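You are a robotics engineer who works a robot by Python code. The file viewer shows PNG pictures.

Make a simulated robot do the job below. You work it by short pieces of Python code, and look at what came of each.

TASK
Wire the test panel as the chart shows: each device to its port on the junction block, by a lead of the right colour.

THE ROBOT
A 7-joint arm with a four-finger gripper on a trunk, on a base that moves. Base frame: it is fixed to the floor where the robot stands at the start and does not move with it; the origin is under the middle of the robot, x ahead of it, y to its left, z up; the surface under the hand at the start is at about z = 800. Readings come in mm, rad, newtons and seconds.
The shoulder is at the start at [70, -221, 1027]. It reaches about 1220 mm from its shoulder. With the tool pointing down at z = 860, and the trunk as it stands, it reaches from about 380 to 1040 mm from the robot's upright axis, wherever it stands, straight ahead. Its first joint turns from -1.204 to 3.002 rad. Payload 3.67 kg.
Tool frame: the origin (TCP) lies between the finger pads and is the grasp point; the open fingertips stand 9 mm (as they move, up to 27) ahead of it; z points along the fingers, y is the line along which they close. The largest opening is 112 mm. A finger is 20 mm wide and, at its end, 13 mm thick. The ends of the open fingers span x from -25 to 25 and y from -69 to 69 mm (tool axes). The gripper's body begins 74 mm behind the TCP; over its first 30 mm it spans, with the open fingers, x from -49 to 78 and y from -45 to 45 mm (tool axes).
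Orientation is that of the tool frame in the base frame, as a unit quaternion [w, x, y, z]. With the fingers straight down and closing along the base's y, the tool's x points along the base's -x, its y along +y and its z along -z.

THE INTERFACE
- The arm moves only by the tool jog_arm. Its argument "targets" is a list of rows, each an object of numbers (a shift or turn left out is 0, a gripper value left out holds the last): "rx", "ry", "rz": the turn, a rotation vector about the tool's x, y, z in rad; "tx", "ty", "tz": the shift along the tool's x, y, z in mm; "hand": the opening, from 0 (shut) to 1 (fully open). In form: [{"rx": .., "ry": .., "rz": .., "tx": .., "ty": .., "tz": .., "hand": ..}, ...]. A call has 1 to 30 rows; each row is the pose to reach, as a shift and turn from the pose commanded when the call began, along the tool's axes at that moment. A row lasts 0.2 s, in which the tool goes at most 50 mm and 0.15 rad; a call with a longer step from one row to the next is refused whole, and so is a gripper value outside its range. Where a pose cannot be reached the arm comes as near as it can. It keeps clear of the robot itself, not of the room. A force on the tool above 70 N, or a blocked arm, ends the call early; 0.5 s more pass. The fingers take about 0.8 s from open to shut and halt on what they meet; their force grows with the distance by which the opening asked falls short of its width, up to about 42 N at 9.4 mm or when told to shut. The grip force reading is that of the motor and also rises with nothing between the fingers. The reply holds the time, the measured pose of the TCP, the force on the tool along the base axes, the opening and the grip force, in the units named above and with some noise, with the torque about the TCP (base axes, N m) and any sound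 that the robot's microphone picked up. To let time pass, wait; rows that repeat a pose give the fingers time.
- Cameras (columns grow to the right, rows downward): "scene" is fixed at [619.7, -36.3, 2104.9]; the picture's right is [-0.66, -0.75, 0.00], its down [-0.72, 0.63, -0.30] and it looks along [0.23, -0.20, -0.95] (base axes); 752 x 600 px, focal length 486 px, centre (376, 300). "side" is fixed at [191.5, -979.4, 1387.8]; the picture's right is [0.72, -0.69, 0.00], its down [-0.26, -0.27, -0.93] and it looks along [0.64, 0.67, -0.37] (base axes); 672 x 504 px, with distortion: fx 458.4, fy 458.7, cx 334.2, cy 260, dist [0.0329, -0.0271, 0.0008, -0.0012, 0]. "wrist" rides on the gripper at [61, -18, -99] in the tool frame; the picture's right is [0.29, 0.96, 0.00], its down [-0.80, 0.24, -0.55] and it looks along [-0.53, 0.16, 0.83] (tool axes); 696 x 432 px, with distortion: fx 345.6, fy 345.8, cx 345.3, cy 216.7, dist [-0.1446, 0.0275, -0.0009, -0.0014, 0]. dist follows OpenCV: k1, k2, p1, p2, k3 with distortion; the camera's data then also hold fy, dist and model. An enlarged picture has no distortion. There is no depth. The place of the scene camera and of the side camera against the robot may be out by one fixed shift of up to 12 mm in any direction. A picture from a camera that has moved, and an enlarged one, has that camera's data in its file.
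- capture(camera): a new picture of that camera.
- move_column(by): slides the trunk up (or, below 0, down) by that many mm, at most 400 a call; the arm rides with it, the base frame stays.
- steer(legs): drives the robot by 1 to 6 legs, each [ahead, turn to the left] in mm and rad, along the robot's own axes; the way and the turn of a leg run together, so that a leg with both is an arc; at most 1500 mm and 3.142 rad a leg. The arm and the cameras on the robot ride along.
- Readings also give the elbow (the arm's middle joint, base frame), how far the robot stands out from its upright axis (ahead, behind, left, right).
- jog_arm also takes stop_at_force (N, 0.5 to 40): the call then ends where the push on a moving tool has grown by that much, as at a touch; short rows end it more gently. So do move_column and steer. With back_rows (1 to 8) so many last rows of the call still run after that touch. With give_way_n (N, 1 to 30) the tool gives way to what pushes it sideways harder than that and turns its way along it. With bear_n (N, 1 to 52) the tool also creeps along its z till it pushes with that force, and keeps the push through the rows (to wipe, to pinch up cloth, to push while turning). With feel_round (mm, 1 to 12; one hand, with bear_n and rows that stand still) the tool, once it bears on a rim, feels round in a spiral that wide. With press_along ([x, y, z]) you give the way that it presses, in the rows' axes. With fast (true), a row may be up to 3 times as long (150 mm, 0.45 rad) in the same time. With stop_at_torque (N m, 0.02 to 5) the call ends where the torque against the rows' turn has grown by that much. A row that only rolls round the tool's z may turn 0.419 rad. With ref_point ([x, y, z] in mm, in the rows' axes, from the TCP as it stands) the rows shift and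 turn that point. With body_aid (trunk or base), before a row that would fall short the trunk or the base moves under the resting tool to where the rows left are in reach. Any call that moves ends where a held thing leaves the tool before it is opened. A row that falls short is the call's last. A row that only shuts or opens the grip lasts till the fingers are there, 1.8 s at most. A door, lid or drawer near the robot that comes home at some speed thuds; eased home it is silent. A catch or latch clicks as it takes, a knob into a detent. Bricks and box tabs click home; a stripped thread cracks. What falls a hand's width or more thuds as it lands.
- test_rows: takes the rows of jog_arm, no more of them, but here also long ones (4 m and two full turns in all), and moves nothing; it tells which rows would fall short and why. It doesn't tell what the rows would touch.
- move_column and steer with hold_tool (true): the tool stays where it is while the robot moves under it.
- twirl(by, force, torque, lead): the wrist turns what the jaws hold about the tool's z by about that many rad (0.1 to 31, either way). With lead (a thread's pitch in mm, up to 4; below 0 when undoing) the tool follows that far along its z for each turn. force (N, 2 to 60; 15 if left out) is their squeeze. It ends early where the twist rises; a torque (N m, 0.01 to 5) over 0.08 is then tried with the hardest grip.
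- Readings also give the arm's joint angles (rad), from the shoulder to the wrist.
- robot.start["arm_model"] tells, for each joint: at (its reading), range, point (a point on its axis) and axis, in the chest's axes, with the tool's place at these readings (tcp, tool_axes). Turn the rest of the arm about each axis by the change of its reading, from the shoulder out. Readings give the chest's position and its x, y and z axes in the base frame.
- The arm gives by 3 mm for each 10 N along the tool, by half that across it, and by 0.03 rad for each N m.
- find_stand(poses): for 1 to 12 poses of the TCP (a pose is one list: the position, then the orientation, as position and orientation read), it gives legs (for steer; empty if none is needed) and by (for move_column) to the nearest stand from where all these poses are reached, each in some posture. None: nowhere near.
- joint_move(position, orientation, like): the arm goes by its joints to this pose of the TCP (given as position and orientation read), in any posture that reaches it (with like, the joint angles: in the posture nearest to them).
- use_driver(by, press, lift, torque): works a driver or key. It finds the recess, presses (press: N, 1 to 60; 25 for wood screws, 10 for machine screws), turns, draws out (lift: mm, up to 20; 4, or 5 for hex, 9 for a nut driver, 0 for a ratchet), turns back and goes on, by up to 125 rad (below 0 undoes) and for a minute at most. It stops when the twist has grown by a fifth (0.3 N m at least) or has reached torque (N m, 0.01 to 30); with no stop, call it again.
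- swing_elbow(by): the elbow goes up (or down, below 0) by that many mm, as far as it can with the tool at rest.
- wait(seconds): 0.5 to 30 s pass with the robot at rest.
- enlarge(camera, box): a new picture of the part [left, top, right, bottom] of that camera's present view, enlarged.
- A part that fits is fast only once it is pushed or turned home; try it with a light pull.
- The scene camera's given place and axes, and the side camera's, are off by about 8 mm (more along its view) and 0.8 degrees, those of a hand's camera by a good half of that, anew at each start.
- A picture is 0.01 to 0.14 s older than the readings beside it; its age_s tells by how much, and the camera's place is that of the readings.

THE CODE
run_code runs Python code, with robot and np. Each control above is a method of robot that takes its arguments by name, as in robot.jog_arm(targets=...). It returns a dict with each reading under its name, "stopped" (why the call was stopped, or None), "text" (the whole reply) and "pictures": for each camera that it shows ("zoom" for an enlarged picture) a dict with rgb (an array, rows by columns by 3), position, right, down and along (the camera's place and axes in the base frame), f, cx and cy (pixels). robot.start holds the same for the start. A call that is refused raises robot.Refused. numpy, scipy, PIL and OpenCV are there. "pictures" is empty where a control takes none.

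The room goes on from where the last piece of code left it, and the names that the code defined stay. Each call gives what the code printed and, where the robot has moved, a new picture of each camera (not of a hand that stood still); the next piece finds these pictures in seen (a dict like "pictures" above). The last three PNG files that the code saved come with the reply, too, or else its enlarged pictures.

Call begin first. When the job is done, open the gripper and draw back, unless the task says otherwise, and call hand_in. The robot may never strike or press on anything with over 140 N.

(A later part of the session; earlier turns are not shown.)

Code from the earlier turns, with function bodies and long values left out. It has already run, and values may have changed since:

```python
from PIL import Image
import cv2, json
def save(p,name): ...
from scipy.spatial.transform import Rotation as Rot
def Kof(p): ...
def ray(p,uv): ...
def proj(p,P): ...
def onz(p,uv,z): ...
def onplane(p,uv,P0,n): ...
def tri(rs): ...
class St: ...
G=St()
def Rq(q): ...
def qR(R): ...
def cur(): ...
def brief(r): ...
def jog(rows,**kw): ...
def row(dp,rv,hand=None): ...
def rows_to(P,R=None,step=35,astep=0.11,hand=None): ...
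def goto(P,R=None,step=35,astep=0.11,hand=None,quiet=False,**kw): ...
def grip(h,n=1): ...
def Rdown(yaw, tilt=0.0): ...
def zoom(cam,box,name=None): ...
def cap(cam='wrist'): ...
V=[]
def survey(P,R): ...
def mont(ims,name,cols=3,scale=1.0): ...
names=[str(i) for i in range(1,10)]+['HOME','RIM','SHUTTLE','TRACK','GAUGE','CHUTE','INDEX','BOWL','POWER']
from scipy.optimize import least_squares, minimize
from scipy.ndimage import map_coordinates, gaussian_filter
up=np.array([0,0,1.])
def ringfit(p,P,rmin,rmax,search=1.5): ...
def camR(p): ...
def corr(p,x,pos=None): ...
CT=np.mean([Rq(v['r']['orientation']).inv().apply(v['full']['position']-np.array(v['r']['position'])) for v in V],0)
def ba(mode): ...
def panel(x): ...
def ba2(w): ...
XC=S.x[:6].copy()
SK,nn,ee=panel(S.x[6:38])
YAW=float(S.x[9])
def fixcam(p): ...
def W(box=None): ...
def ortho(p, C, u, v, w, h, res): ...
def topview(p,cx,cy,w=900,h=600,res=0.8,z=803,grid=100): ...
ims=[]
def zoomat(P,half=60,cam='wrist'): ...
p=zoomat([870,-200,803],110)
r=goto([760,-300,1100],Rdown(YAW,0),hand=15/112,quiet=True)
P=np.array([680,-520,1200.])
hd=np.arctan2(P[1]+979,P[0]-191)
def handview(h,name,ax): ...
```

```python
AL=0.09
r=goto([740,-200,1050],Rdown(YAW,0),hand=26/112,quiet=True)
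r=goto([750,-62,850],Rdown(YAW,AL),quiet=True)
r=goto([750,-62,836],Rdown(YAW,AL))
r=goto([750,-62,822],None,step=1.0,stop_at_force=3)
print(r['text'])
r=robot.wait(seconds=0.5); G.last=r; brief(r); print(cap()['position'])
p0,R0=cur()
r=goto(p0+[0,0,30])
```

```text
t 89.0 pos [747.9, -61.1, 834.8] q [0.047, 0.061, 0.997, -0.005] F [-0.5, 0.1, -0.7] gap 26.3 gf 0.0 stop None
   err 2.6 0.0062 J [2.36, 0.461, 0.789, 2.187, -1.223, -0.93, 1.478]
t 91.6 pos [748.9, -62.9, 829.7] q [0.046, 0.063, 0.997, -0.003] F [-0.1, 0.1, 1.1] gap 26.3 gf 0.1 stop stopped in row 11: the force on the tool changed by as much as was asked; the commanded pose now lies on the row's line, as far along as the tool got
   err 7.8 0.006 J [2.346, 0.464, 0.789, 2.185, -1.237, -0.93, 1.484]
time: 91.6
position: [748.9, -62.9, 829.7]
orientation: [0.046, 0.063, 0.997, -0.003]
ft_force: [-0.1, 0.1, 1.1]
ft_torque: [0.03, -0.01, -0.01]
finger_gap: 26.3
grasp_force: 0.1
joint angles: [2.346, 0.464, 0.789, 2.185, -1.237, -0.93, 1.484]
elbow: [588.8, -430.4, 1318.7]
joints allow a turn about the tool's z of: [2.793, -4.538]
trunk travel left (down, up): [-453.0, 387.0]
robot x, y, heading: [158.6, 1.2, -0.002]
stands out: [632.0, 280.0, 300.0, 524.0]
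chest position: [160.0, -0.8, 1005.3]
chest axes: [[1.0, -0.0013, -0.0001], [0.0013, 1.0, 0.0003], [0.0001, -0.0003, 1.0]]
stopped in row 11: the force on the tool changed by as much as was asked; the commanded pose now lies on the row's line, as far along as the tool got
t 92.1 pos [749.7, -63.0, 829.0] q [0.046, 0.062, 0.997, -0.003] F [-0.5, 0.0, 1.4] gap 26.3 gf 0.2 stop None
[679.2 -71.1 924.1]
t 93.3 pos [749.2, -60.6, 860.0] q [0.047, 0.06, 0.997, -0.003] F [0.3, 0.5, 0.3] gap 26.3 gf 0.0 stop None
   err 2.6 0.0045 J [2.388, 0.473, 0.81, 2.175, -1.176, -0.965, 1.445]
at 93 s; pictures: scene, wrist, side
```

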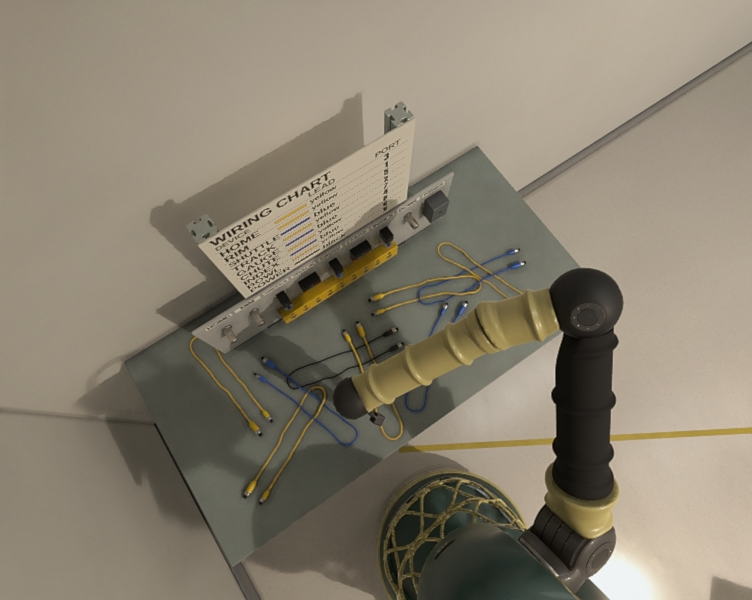

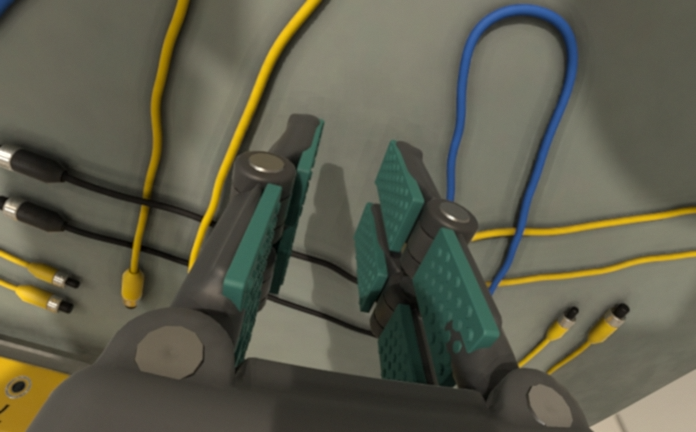

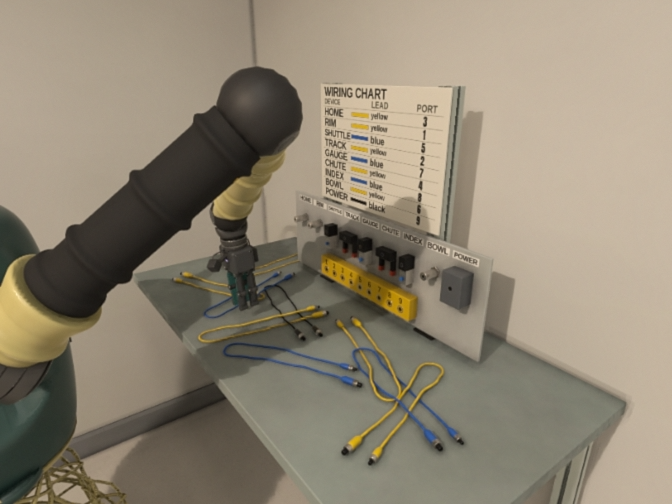

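```python
PROF={'L':dict(nose=10,rn=4.4,ring=8,r=7.4,body=28,end=38,re=3.6),'S':dict(nose=9,rn=3.3,ring=8,r=6.0,body=20,end=28,re=3.3)}
def hv(h): return np.array([np.cos(h),np.sin(h),0.])
def grasp_pose(F,h,d,al,z):
    P=np.array(F,float)-hv(h)*(d+25*np.cos(al)+24*np.sin(al)); P[2]=z
    return P,Rdown(h,al)
def settle(P,R,tol=0.6,n=3,**kw):
    for i in range(n):
        p,Rm=cur()
        if np.linalg.norm(p-P)<tol and (Rm.inv()*R).magnitude()<0.005: break
        r=jog(rows_to(P,R)*1,**kw)
        if r['stopped']: brief(r); break
    return G.last
def plugview(p,F,h,res=0.12,w=500,hh=700):
    u=hv(h); e=np.array([u[1],-u[0],0])
    return ortho(p,np.array(F)-u*20,e,-u,w,hh,res)
F0=np.array([930,-273,807.4]); h0=np.radians(72)
P,R=grasp_pose(F0,h0,20,AL,880)
r=goto([780,-150,920],None,quiet=True,hand=60/112)
r=goto(P+[0,0,30],R,quiet=True); r=goto(P,R); 
for i in range(3): r=jog(rows_to(P,R)); print(np.array(r['position'])-P)
pz=zoomat(F0-hv(h0)*15,55); save(pz,'a.png'); Image.fromarray(plugview(pz,F0,h0)).save('b.png')
```

```text
t 94.6 pos [780.3, -152.4, 917.7] q [0.046, 0.061, 0.997, -0.004] F [-0.4, 0.8, -1.2] gap 60.4 gf 0.1 stop None
   err 3.3 0.0035 J [2.47, 0.661, 0.775, 2.128, -1.127, -1.107, 1.225]
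t 97.7 pos [915.9, -316.1, 912.5] q [0.038, -0.587, 0.808, 0.029] F [-0.3, -1.0, -0.8] gap 60.4 gf 0.0 stop None
   err 3.0 0.0061 J [2.236, 0.89, 0.908, 1.742, -1.136, -1.323, -0.586]
t 98.4 pos [916.1, -317.9, 878.5] q [0.033, -0.587, 0.809, 0.023] F [0.0, -0.8, 1.1] gap 60.4 gf 0.0 stop None
   err 1.6 0.0098 J [2.213, 0.887, 0.878, 1.758, -1.168, -1.276, -0.576]
[-1.46 -0.25 -0.2 ]
[0.34 0.05 0.4 ]
[-1.16 -0.15  0.1 ]
at 100 s; pictures: scene, wrist, side, a.png, b.png
```

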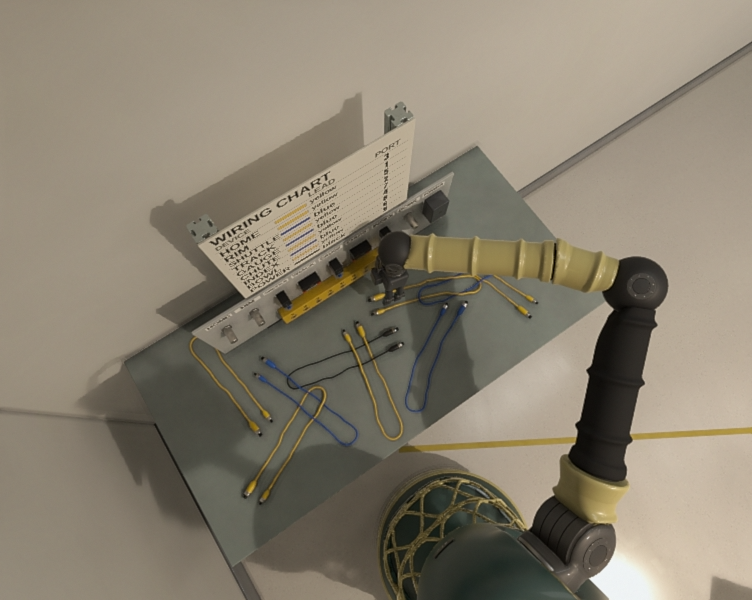

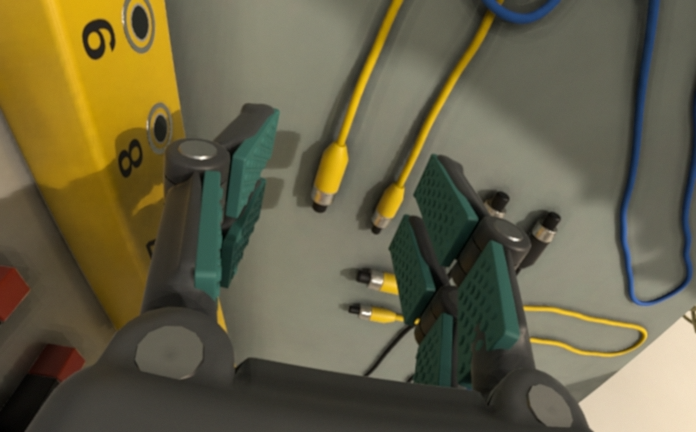

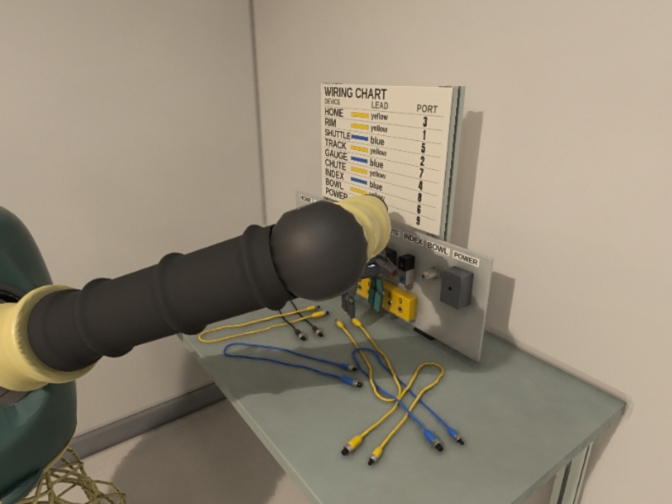

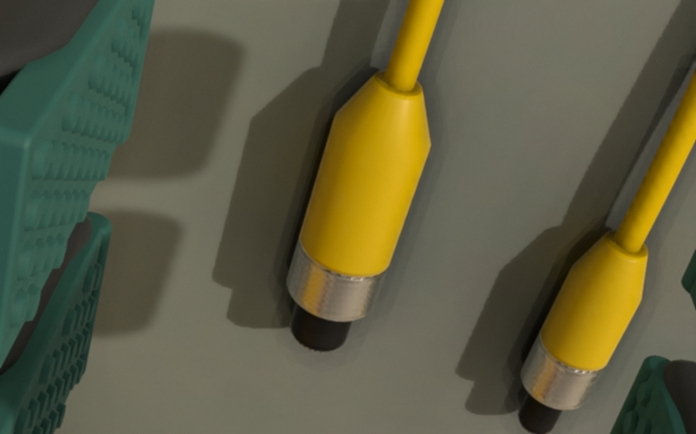

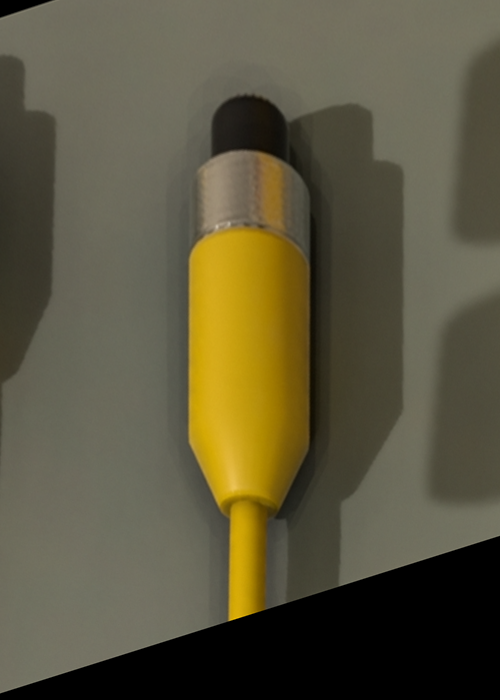

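```python
PROF={'L':dict(nose=10,rn=4.5,ring=9,rr=7.25,r=7.1,body=29,end=39,re=3.8),'S':dict(nose=9,rn=3.3,ring=8,rr=6.0,r=5.8,body=20,end=28,re=3.3)}
def feats(p,col):
    I=gaussian_filter(p['rgb'].astype(float),(1,1,0)); s=I.sum(2)+30
    lum=np.log(I.mean(2)+15)
    if col=='y': c=np.clip(((I[...,0]+I[...,1])/2-I[...,2])/s*3,0.25,1.0)*1.5
    elif col=='b': c=np.clip((I[...,2]-I[...,0])/s*3,0.0,0.7)*1.5
    else: c=-lum
    return dict(c=c,d=-lum)
def edges(cam,F,u,pr,parts='bcarnt',smax=99):
    # control points (3D), an inner point for the sign, feature name, tag
    v=np.array(cam['position'])-F; w=v-u*(v@u); D=np.linalg.norm(w); w/=D; t=np.cross(u,w)
    out=[]
    def pt(s,r,a): return F-u*s+r*(np.cos(a)*w+np.sin(a)*t)
    def sil(s0,r0,s1,r1,n,f,tag):
        k=(r1-r0)/(s1-s0)
        for q in np.linspace(0,1,n):
            s=s0+q*(s1-s0); r=r0+q*(r1-r0)
            if s>smax: continue
            a=np.arccos(np.clip((r-k*((v@u)+s))/D,-1,1))
            for sg in (1,-1): out.append((pt(s,r,sg*a),pt(s+0.3,r+k*0.3,sg*a),pt(s,r-1,sg*a),f,tag))
    def arc(s,r,n,f,sg,tag,am=1.1):
        for a in np.linspace(-am,am,n): out.append((pt(s,r,a),pt(s,r,a+0.03),pt(s+sg,r,a),f,tag))
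    if 'b' in parts: sil(pr['ring']+1.5,pr['r'],pr['body']-1,pr['r'],10,'c','b')
    if 'c' in parts: sil(pr['body']+1,pr['r']+(pr['re']-pr['r'])/(pr['end']-pr['body']),pr['end']-1.5,pr['re']-1.5*(pr['re']-pr['r'])/(pr['end']-pr['body']),5,'c','c')
    if 'a' in parts: arc(pr['ring'],pr['r'],12,'c',1,'a')
    if 'r' in parts: arc(0.3,pr['rr']-0.3,5,'d',-1,'r',0.35)
    if 'n' in parts: sil(-pr['nose']+1.5,pr['rn'],-pr['nose']+5,pr['rn'],4,'d','n')
    if 't' in parts: arc(-pr['nose']+0.5,pr['rn']-0.5,7,'d',1,'t',0.9)
    return out
def fitplug(cams,col,mk,x0,parts='bcarnt',ranges=(3,2,1,0.6,0.5),prior=None,masks=None,smax=99,thr=0.03):
    # mk(x)->(F,u,pr)
    fs=[feats(c,col) for c in cams]; x=np.array(x0,float)
    for rg in ranges:
        T=[]
        for ci,(c,f) in enumerate(zip(cams,fs)):
            F,u,pr=mk(x); E=edges(c,F,u,pr,parts,smax)
            A=proj(c,[e[0] for e in E]);B=proj(c,[e[1] for e in E]);C=proj(c,[e[2] for e in E])
            tg=B-A; N=np.stack([-tg[:,1],tg[:,0]],1); N/=np.linalg.norm(N,axis=1)[:,None]; N*=np.sign(((C-A)*N).sum(1))[:,None]
            ppm=c['f']/np.linalg.norm(F-c['position']); ts=np.arange(-rg*ppm,rg*ppm+.01,0.25)
            tt=[];ww=[]
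            for i,e in enumerate(E):
                Q=A[i]+ts[:,None]*N[i]
                g=map_coordinates(f[e[3]],[Q[:,1]+N[i,1],Q[:,0]+N[i,0]],order=1,mode='nearest')-map_coordinates(f[e[3]],[Q[:,1]-N[i,1],Q[:,0]-N[i,0]],order=1,mode='nearest')
                j=np.argmax(g); ok=g[j]>thr and 0<j<len(ts)-1
                if masks is not None and masks[ci] is not None:
                    a,b=int(Q[j,1]),int(Q[j,0]); ok=ok and 0<=a<masks[ci].shape[0] and 0<=b<masks[ci].shape[1] and not masks[ci][a,b]
                tt.append(Q[j]); ww.append(min(1,g[j]/0.15) if ok else 0)
            T.append((np.array(tt),N,np.array(ww),ppm))
        def res(y):
            F,u,pr=mk(y); o=[]
            for c,(tt,N,ww,ppm) in zip(cams,T):
                A=proj(c,[e[0] for e in edges(c,F,u,pr,parts,smax)]); o.append(((A-tt)*N).sum(1)/ppm*ww)
            if prior is not None: o.append((y-np.array(x0))/np.array(prior)*0.15)
            return np.concatenate(o)
        s=least_squares(res,x,loss='cauchy',f_scale=max(0.15,rg/5),x_scale='jac'); x=s.x
    ww=np.concatenate([t[2] for t in T]); rr=s.fun[:len(ww)]
    good=(ww>0)&(np.abs(rr)<0.3)
    ims=[]
    for c,t in zip(cams,T):
        im=np.ascontiguousarray(c['rgb']).copy(); F,u,pr=mk(x)
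        for a,w_ in zip(proj(c,[e[0] for e in edges(c,F,u,pr,parts,smax)]),t[2]): cv2.circle(im,(int(round(a[0])),int(round(a[1]))),1,(255,0,0) if w_>0 else (0,255,255),-1)
        ims.append(im)
    return x,(int(good.sum()),len(ww),round(float(np.sqrt(np.mean(rr[good]**2))),3)),ims
def mkd(x):
    pr=dict(PROF['L'],nose=x[3],rn=x[4],ring=x[5],r=x[6],body=x[7],re=x[8]); pr['end']=pr['body']+10
    return np.array([x[0],x[1],807.25]),hv(x[2]),pr
x,q,ims=fitplug([pz],'y',mkd,[930,-273,h0,10,4.5,9,7.1,29,3.8]); print(x,q)
def mkd2(x):
    pr=dict(PROF['S'],nose=x[3],rn=x[4],ring=x[5],r=x[6],body=x[7],re=x[8]); pr['end']=pr['body']+8
    return np.array([x[0],x[1],806]),hv(x[2]),pr
Fs=onz(pz,(552,392),806)
x2,q,ims2=fitplug([pz],'y',mkd2,[Fs[0],Fs[1],h0,9,3.3,8,5.8,20,3.3]); print(x2,q)
mont(ims+ims2,'a.png',2)
```

```text
Traceback (most recent call last):
  File "code18", line 67, in <module>
    x,q,ims=fitplug([pz],'y',mkd,[930,-273,h0,10,4.5,9,7.1,29,3.8]); print(x,q)
            ~~~~~~~^^^^^^^^^^^^^^^^^^^^^^^^^^^^^^^^^^^^^^^^^^^^^^^^
  File "code18", line 55, in fitplug
    s=least_squares(res,x,loss='cauchy',f_scale=max(0.15,rg/5),x_scale='jac'); x=s.x
  File "code18", line 52, in res
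    A=proj(c,[e[0] for e in edges(c,F,u,pr,parts,smax)]); o.append(((A-tt)*N).sum(1)/ppm*ww)
                                                                     ~^~~
ValueError: operands could not be broadcast together with shapes (36,2) (62,2)
at 100 s; pictures: none, as the robot has not moved
```

```python
x,q,ims=fitplug([pz],'y',mkd,[930,-273,h0,10,4.5,9,7.1,29,3.8],prior=[5,5,.2,2,1,2,1,3,1]); print(x,q)
def mkd2(x):
    pr=dict(PROF['S'],nose=x[3],rn=x[4],ring=x[5],r=x[6],body=x[7],re=x[8]); pr['end']=pr['body']+8
    return np.array([x[0],x[1],806]),hv(x[2]),pr
Fs=onz(pz,(552,385),806)
x2,q,ims2=fitplug([pz],'y',mkd2,[Fs[0],Fs[1],h0,9,3.3,8,5.8,20,3.3],prior=[5,5,.2,2,1,2,1,3,1]); print(x2,q)
mont(ims+ims2,'a.png',2)
```

```text
Traceback (most recent call last):
  File "code19", line 1, in <module>
    x,q,ims=fitplug([pz],'y',mkd,[930,-273,h0,10,4.5,9,7.1,29,3.8],prior=[5,5,.2,2,1,2,1,3,1]); print(x,q)
            ~~~~~~~^^^^^^^^^^^^^^^^^^^^^^^^^^^^^^^^^^^^^^^^^^^^^^^^^^^^^^^^^^^^^^^^^^^^^^^^^^^
  File "code18", line 55, in fitplug
    s=least_squares(res,x,loss='cauchy',f_scale=max(0.15,rg/5),x_scale='jac'); x=s.x
  File "code18", line 52, in res
    A=proj(c,[e[0] for e in edges(c,F,u,pr,parts,smax)]); o.append(((A-tt)*N).sum(1)/ppm*ww)
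                                                                     ~^~~
ValueError: operands could not be broadcast together with shapes (38,2) (62,2)
at 100 s; pictures: none, as the robot has not moved
```

```python
def fitplug(cams,col,mk,x0,prior,parts='bcarnt',ranges=(3,2,1.2,0.8,0.6),masks=None,smax=1e9,thr=0.03):
    fs=[feats(c,col) for c in cams]; x=np.array(x0,float); prior=np.array(prior,float)
    for rg in ranges:
        T=[]
        for ci,(c,f) in enumerate(zip(cams,fs)):
            F,u,pr=mk(x); E=edges(c,F,u,pr,parts,smax)
            A=proj(c,[e[0] for e in E]);B=proj(c,[e[1] for e in E]);C=proj(c,[e[2] for e in E])
            tg=B-A; N=np.stack([-tg[:,1],tg[:,0]],1); N/=np.linalg.norm(N,axis=1)[:,None]; N*=np.sign(((C-A)*N).sum(1))[:,None]
            ppm=c['f']/np.linalg.norm(F-c['position']); ts=np.arange(-rg*ppm,rg*ppm+.01,0.25)
            tt=[];ww=[]
            for i,e in enumerate(E):
                Q=A[i]+ts[:,None]*N[i]
                g=map_coordinates(f[e[3]],[Q[:,1]+N[i,1],Q[:,0]+N[i,0]],order=1,mode='nearest')-map_coordinates(f[e[3]],[Q[:,1]-N[i,1],Q[:,0]-N[i,0]],order=1,mode='nearest')
                j=np.argmax(g); ok=g[j]>thr and 0<j<len(ts)-1
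                if masks is not None and masks[ci] is not None:
                    a,b=int(Q[j,1]),int(Q[j,0]); ok=ok and 0<=a<masks[ci].shape[0] and 0<=b<masks[ci].shape[1] and not masks[ci][a,b]
                tt.append(Q[j]); ww.append(min(1,g[j]/0.15) if ok else 0)
            T.append((np.array(tt),N,np.array(ww),ppm))
        ww=np.concatenate([t[2] for t in T])
        def res(y):
            F,u,pr=mk(y)
            return np.concatenate([((proj(c,[e[0] for e in edges(c,F,u,pr,parts,smax)])-tt)*N).sum(1)/ppm for c,(tt,N,w_,ppm) in zip(cams,T)])
        r0=res(x); J=np.stack([(res(x+np.eye(len(x))[i]*prior[i]*1e-3)-r0)/1e-3 for i in range(len(x))],1)
        d=np.zeros(len(x)); z=(x-np.array(x0))/prior
        for it in range(12):
            rr=r0+J@d; w=ww/(1+(rr/max(0.15,rg/(1+it*0.4)))**2)/0.3**2
            d=np.linalg.solve(J.T@(J*w[:,None])+np.eye(len(x)),-J.T@(w*r0)-z)
        x=x+d*prior
    rr=res(x); good=(ww>0)&(np.abs(rr)<0.3)
    ims=[]
    for c,t in zip(cams,T):
        im=np.ascontiguousarray(c['rgb']).copy(); F,u,pr=mk(x)
        for a,w_ in zip(proj(c,[e[0] for e in edges(c,F,u,pr,parts,smax)]),t[2]): cv2.circle(im,(int(round(a[0])),int(round(a[1]))),1,(255,0,0) if w_>0 else (0,255,255),-1)
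        ims.append(im)
    return x,(int(good.sum()),len(ww),round(float(np.sqrt(np.mean(rr[good]**2))),3)),ims
x,q,ims=fitplug([pz],'y',mkd,[930,-273,h0,10,4.5,9,7.1,29,3.8],[5,5,.2,2,1,2,1,3,1]); print(x,q)
def mkd2(x):
    pr=dict(PROF['S'],nose=x[3],rn=x[4],ring=x[5],r=x[6],body=x[7],re=x[8]); pr['end']=pr['body']+8
    return np.array([x[0],x[1],806]),hv(x[2]),pr
Fs=onz(pz,(552,385),806)
x2,q,ims2=fitplug([pz],'y',mkd2,[Fs[0],Fs[1],h0,9,3.3,8,5.8,20,3.3],[5,5,.2,2,1,2,1,3,1]); print(x2,q)
mont(ims+ims2,'a.png',2)
```

```text
[ 929.57 -273.55    1.25    8.73    4.42    9.44    7.06   29.83    3.05] (58, 62, 0.065)
[ 893.96 -253.66    1.22    8.72    3.02    9.47    5.86   22.07    3.46] (56, 62, 0.071)
at 100 s; pictures: a.png
```

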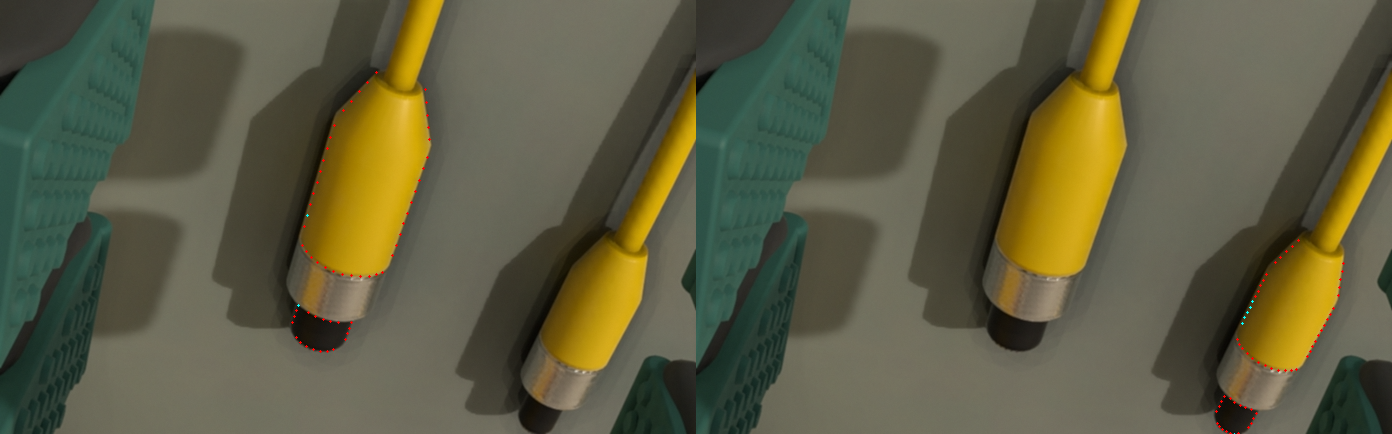

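```python
PROF={'L':dict(nose=8.8,rn=4.4,ring=9.45,rr=7.25,r=7.06,body=29.8,end=38.5,re=3.55),'S':dict(nose=8.75,rn=3.02,ring=9.45,rr=6.0,r=5.85,body=22.0,end=30,re=3.45)}
ZAX={'L':807.25,'S':806.0}
def descend_grab(F,h,d,al,gap,zmin=None):
    zt=800+27*np.cos(al)+25*abs(np.sin(al))
    P,R=grasp_pose(F,h,d,al,zt+16)
    goto(np.r_[P[:2],max(cur()[0][2],P[2])],R,hand=gap/112,quiet=True)
    r=goto(P,R,step=15,quiet=True,stop_at_force=8)
    if r['stopped']: return False
    settle(P,R,n=2)
    Q=P.copy(); Q[2]=zt+3.5
    r=goto(Q,R,step=4,quiet=True,stop_at_force=4)
    if r['stopped']: return False
    settle(Q,R,n=1)
    Q[2]=zt-3 if zmin is None else zmin
    r=jog(rows_to(Q,R,step=0.8),stop_at_force=2.5); print('touch',np.array(r['position'])-np.r_[P[:2],zt],r['ft_force'],bool(r['stopped']))
    return True
F=np.array([x[0],x[1],807.25]); h=x[2]
ok=descend_grab(F,h,20,AL,27)
pz=W([230,170,430,330]); save(pz,'a.png')
if ok:
    r=grip(0,2); brief(r); print(r['text'].split('\n')[-1])
    pz=W([230,200,400,320]); save(pz,'b.png'); G.gp=(cur(),pz)
    r=goto(cur()[0]+[0,0,25],step=10)
    pz2=W([230,200,400,320]); save(pz2,'c.png')
```

```text
touch [-0.32  0.03  2.26] [-0.1, 1.1, 0.9] True
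t 108.4 pos [914.0, -318.6, 831.4] q [0.037, -0.582, 0.812, 0.023] F [-0.9, 0.5, -0.1] gap 14.0 gf 41.7 stop None
chest axes: [[1.0, -0.0014, -0.0002], [0.0014, 1.0, 0.0007], [0.0002, -0.0007, 1.0]]
t 109.4 pos [913.9, -318.0, 856.5] q [0.037, -0.582, 0.812, 0.023] F [-0.3, -0.2, 0.4] gap 14.0 gf 42.0 stop None
   err 0.6 0.0 J [2.19, 0.892, 0.862, 1.773, -1.192, -1.236, -0.559]
at 109 s; pictures: scene, wrist, side, a.png, b.png, c.png
```

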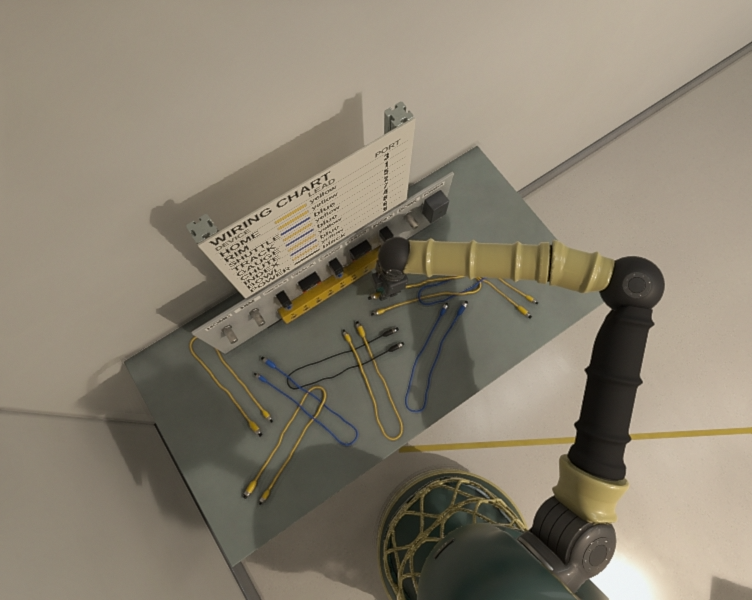

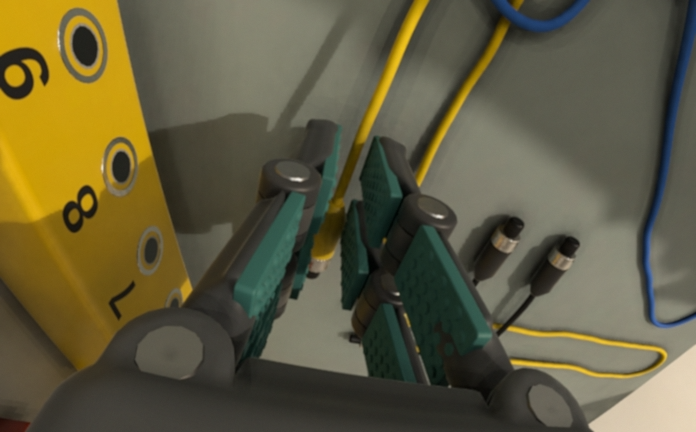

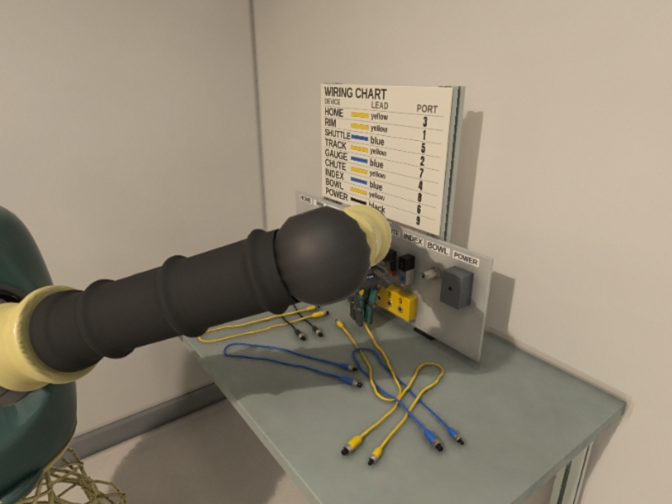

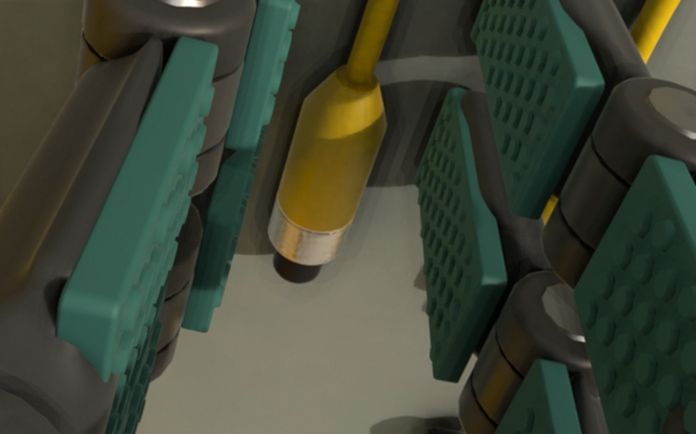

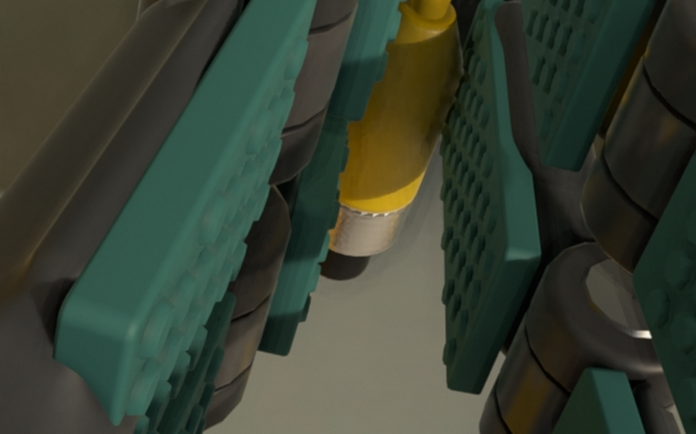

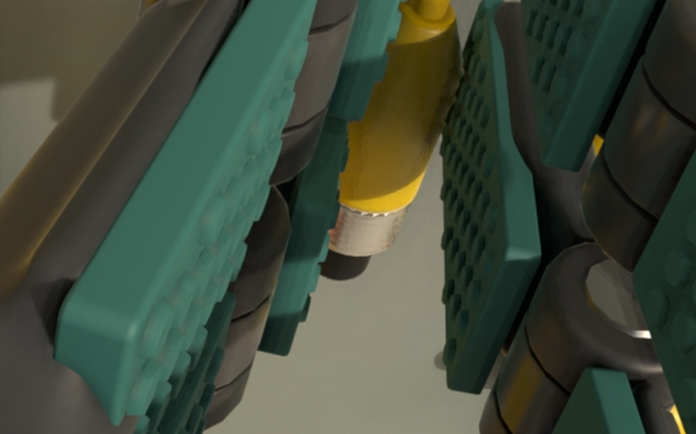

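```python
def greenmask(p,k=7):
    I=gaussian_filter(p['rgb'].astype(float),(1,1,0)); m=(I[...,1]>I[...,0]*1.25+2)&(I[...,1]>I[...,2]*0.9)
    return cv2.dilate(m.astype(np.uint8),np.ones((k,k),np.uint8))>0
(p0,R0),pg=G.gp
mk=lambda x:(np.array([x[0],x[1],807.25]),hv(x[2]),PROF['L'])
xg,q,ims=fitplug([pg],'y',mk,[F[0],F[1],h],[3,3,.05],masks=[greenmask(pg)],ranges=(2,1.2,.8,.6,.5)); print(xg,q,F,h)
Fg=mk(xg)[0]; print('in tool',R0.inv().apply(Fg-p0),R0.inv().apply(hv(xg[2])))
print('cam z vs tcp', pg['position'], p0, R0.inv().apply(pg['position']-p0))
mont(ims,'a.png',1)
```

```text
[ 929.15 -272.07    1.24] (28, 62, 0.104) [ 929.57 -273.55  807.25] 1.251943105246892
in tool [-46.65   0.75  28.31] [-1.   -0.01  0.09]
cam z vs tcp [ 905.3  -394.85  926.76] [ 914.  -318.6  831.4] [  66.44  -16.82 -101.42]
at 109 s; pictures: a.png
```

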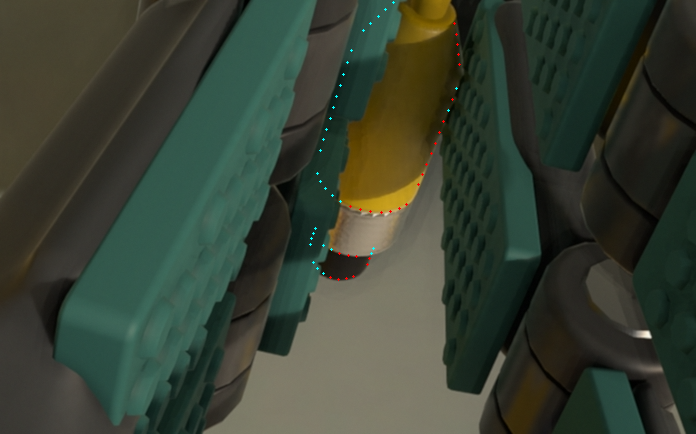

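```python
Pg,Rg=grasp_pose(np.array([xg[0],xg[1],807.25]),xg[2],20,AL,829.2)
r=goto(p0+[0,0,3],R0,step=8); r=goto(p0+[0,0,0.3],R0,step=1,stop_at_force=5)
r=grip(22/112); brief(r)
for i in range(5):
    r=jog([dict(tx=0.8*np.sin(AL),tz=0.8)]*3); print(r['position'],r['ft_force'],r['ft_torque'],cap()['position'])
    if r['ft_force'][2]>3: break
print(r['text'])
```

```text
t 110.3 pos [914.8, -318.0, 833.3] q [0.037, -0.582, 0.812, 0.023] F [-1.0, -0.2, 0.0] gap 14.0 gf 41.5 stop None
   err 1.5 0.0 J [2.171, 0.89, 0.845, 1.778, -1.206, -1.203, -0.557]
t 111.1 pos [912.2, -318.8, 830.2] q [0.037, -0.582, 0.812, 0.023] F [0.2, 1.1, -0.3] gap 14.0 gf 41.8 stop None
   err 2.4 0.0 J [2.162, 0.897, 0.857, 1.78, -1.215, -1.21, -0.553]
t 111.8 pos [912.9, -320.3, 830.2] q [0.037, -0.582, 0.812, 0.023] F [-0.6, -0.1, -0.1] gap 21.7 gf 0.0 stop None
[914.6, -319.5, 829.2] [0.5, 0.3, 0.1] [-0.02, 0.02, -0.03] [ 907.7 -390.8  923.4]
[913.5, -318.2, 829.7] [0.6, -0.3, -0.1] [0.05, -0.01, 0.0] [ 908.3 -390.8  923.5]
[913.7, -318.5, 829.6] [-0.5, -0.3, 1.9] [0.03, 0.04, -0.02] [ 908.4 -391.2  923.5]
[913.3, -318.3, 829.5] [0.7, 0.4, 2.9] [-0.04, 0.03, 0.01] [ 908.1 -390.9  923.5]
[913.6, -318.4, 829.5] [0.8, 0.6, 4.8] [-0.05, 0.08, 0.0] [ 908.5 -391.   923.5]
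time: 115.3
position: [913.6, -318.4, 829.5]
orientation: [0.036, -0.582, 0.812, 0.024]
ft_force: [0.8, 0.6, 4.8]
mean force: [0.96, 0.33, 5.09]
ft_torque: [-0.05, 0.08, 0.0]
finger_gap: 21.7
grasp_force: 0.1
joint angles: [2.161, 0.894, 0.855, 1.778, -1.213, -1.208, -0.553]
elbow: [531.7, -608.9, 1178.0]
joints allow a turn about the tool's z of: [5.061, -2.443]
trunk travel left (down, up): [-452.0, 388.0]
robot x, y, heading: [158.6, 1.2, -0.002]
stands out: [810.0, 280.0, 300.0, 708.0]
chest position: [160.9, -0.3, 1002.7]
chest axes: [[1.0, -0.0013, 0.0001], [0.0013, 1.0, 0.0004], [-0.0001, -0.0004, 1.0]]
at 115 s; pictures: scene, wrist, side
```

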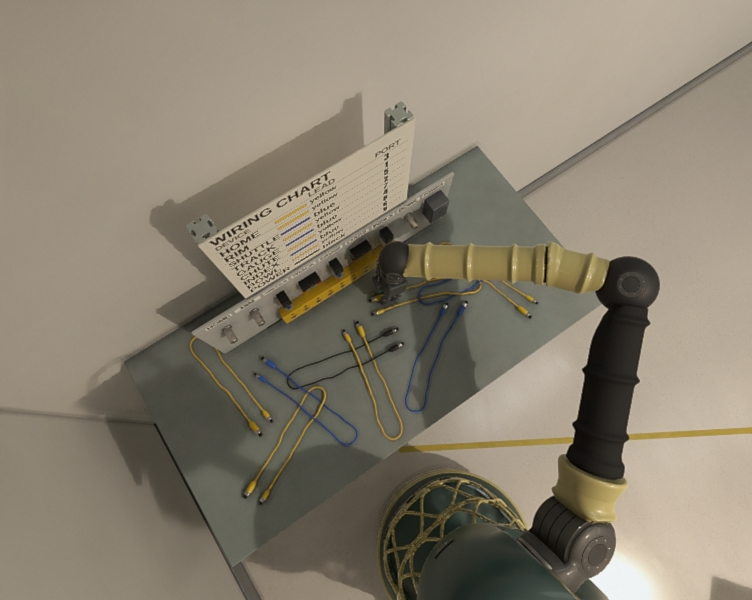

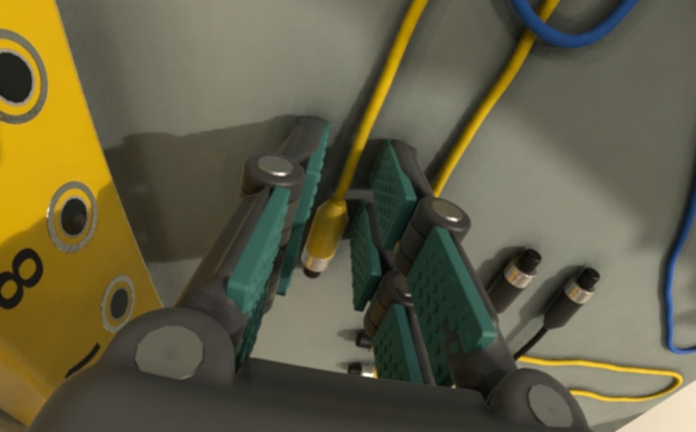

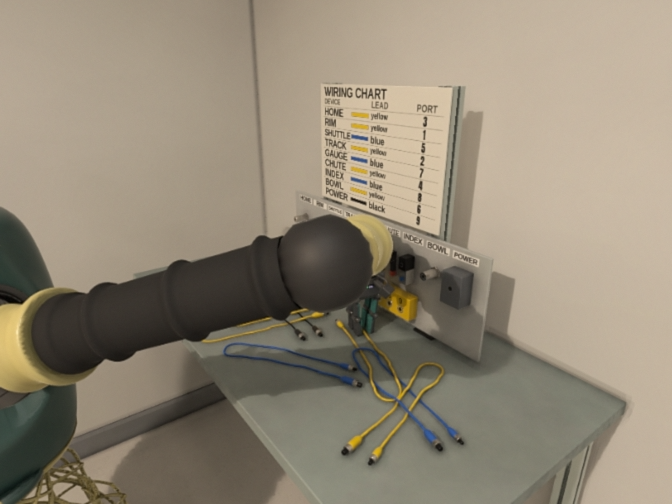

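```python
RC=Rot.concatenate([Rq(v['r']['orientation']).inv()*Rot.from_matrix(camR(v['full'])) for v in V]).mean()
print(RC.as_matrix().round(4))
def toolcam(p):
    q=dict(p); M=RC.as_matrix(); q['position']=CT.copy(); q['right'],q['down'],q['along']=M[:,0],M[:,1],M[:,2]
    return corr(q,XC)
def campose(p):
    # tool pose from a corrected wrist picture
    t=toolcam(p); R=Rot.from_matrix(camR(p)@camR(t).T); return p['position']-R.apply(t['position']),R
def inhand(size,col,al,d,zt=None,p=None,free=False):
    # plug pose in the tool frame; its height follows from having lain on the table
    if p is None: p=W([250,190,400,310])
    t=toolcam(p)
    if zt is None: zt=800+27*np.cos(al)+25*abs(np.sin(al))+0.2
    Rt=Rdown(0,al).inv()
    def mk(x):
        return Rt.apply([x[0],x[1],ZAX[size]-zt+x[3]]),Rt.apply(Rot.from_euler('zy',[x[2],-x[4]]).apply([1,0,0])),PROF[size]
    x0=[d+25*np.cos(al)+24*np.sin(al),0.5,0,0,0]
    x,q,ims=fitplug([t],col,mk,x0,[3,1,.02,3 if free else .01,.1 if free else .001],masks=[greenmask(p)],ranges=(3,2,1.2,.8,.6,.5))
    F,u,_=mk(x); print('inhand',x.round(3),q,'F',F,'u',u.round(3))
    return F,u,ims[0]
r=jog([dict(tx=-1*np.sin(AL),tz=-1.0)]*2); brief(r)
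r=grip(0,2); brief(r)
p1=W([250,190,400,310]); print(campose(p1)[0])
Ft,ut,im=inhand('L','y',AL,20,p=p1)
r=goto(cur()[0]+[0,0,25],step=10)
p2=W([250,190,400,310])
Ft,ut,im2=inhand('L','y',AL,20,p=p2)
_=inhand('L','y',AL,20,p=p2,free=True)
mont([im,im2],'a.png',2)
```

```text
[[ 0.29 -0.8  -0.53]
 [ 0.96  0.24  0.16]
 [-0.   -0.55  0.83]]
t 115.8 pos [913.7, -318.5, 829.5] q [0.035, -0.584, 0.811, 0.024] F [0.4, 1.5, 4.0] gap 21.7 gf 0.0 stop None
t 116.6 pos [914.4, -318.8, 828.5] q [0.036, -0.585, 0.81, 0.025] F [0.4, 0.3, 3.1] gap 14.1 gf 42.0 stop None
[ 913.12 -319.45  828.85]
inhand [48.09 -0.   -0.    0.    0.  ] (29, 62, 0.126) F [-45.91  -0.    26.32] u [-1.   -0.    0.09]
t 117.6 pos [913.5, -319.0, 853.3] q [0.036, -0.585, 0.81, 0.024] F [-0.1, -1.0, 0.5] gap 14.1 gf 41.8 stop None
   err 0.9 0.002 J [2.194, 0.892, 0.857, 1.772, -1.185, -1.237, -0.569]
inhand [48.1 -0.  -0.   0.   0. ] (28, 62, 0.12) F [-45.92  -0.    26.32] u [-1.   -0.    0.09]
inhand [47.87 -0.12 -0.01  0.37  0.01] (28, 62, 0.096) F [-45.73  -0.12  25.93] u [-1.   -0.01  0.08]
at 118 s; pictures: scene, wrist, side, a.png
```

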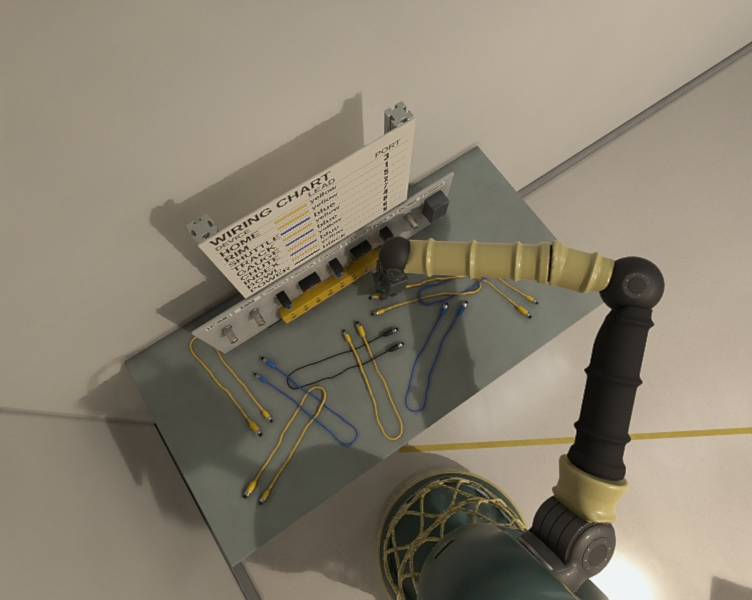

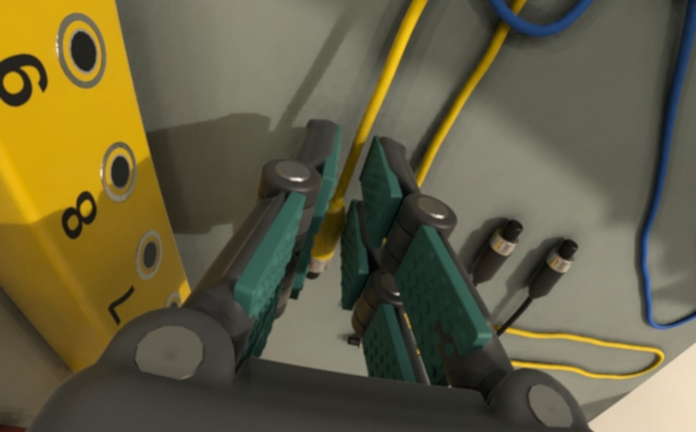

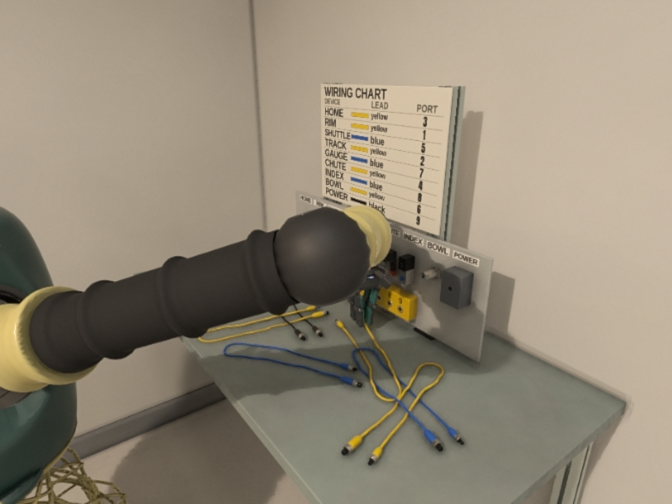

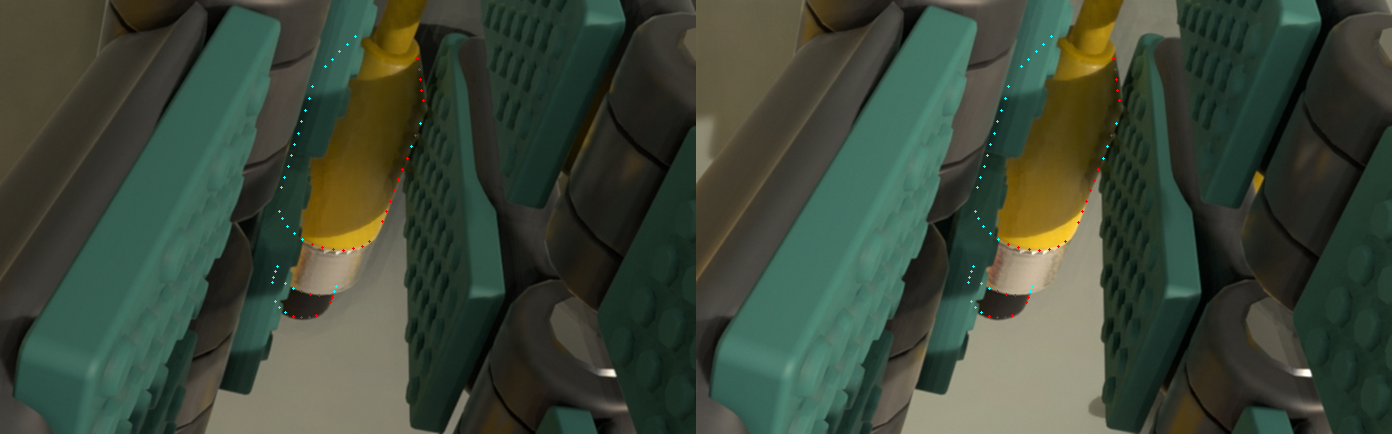

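```python
G.Ft,G.ut,G.size=Ft,ut,'L'
def ins_pose(sock,gap,de=0,dz=0):
    # tool pose with the ring front `gap` mm before the socket face
    al=np.arctan2(G.ut[2],-G.ut[0]); R=Rdown(YAW,al)
    return SK[sock]-nn*gap+ee*de+up*dz-R.apply(G.Ft),R
P,R=ins_pose('6',40)
r=goto(np.r_[cur()[0][:2]-nn[:2]*10,P[2]],None,step=15,quiet=True)
r=goto(P,R,step=15,astep=0.09,quiet=True)
P,R=ins_pose('6',21); r=goto(P,R,step=10,quiet=True,stop_at_force=6); settle(P,R); brief(G.last); print(G.last['joint angles'])
pz=W([60,170,620,420]); 
im=pz['rgb'].copy()
for n in names:
    uv=proj(pz,SK[n])[0]; cv2.circle(im,(int(uv[0]),int(uv[1])),2,(255,0,0),-1)
Image.fromarray(im).save('a.png')
save(W([250,220,380,340]),'b.png')
save(zoomat(SK['6'],45,'side'),'c.png')
```

```text
t 125.1 pos [925.0, -260.4, 883.4] q [0.045, 0.064, 0.997, -0.006] F [0.3, -0.2, 0.9] gap 14.1 gf 41.9 stop None
[2.311, 0.709, 0.73, 1.792, -1.155, -1.145, 0.911]
at 125 s; pictures: scene, wrist, side, a.png, b.png, c.png
```

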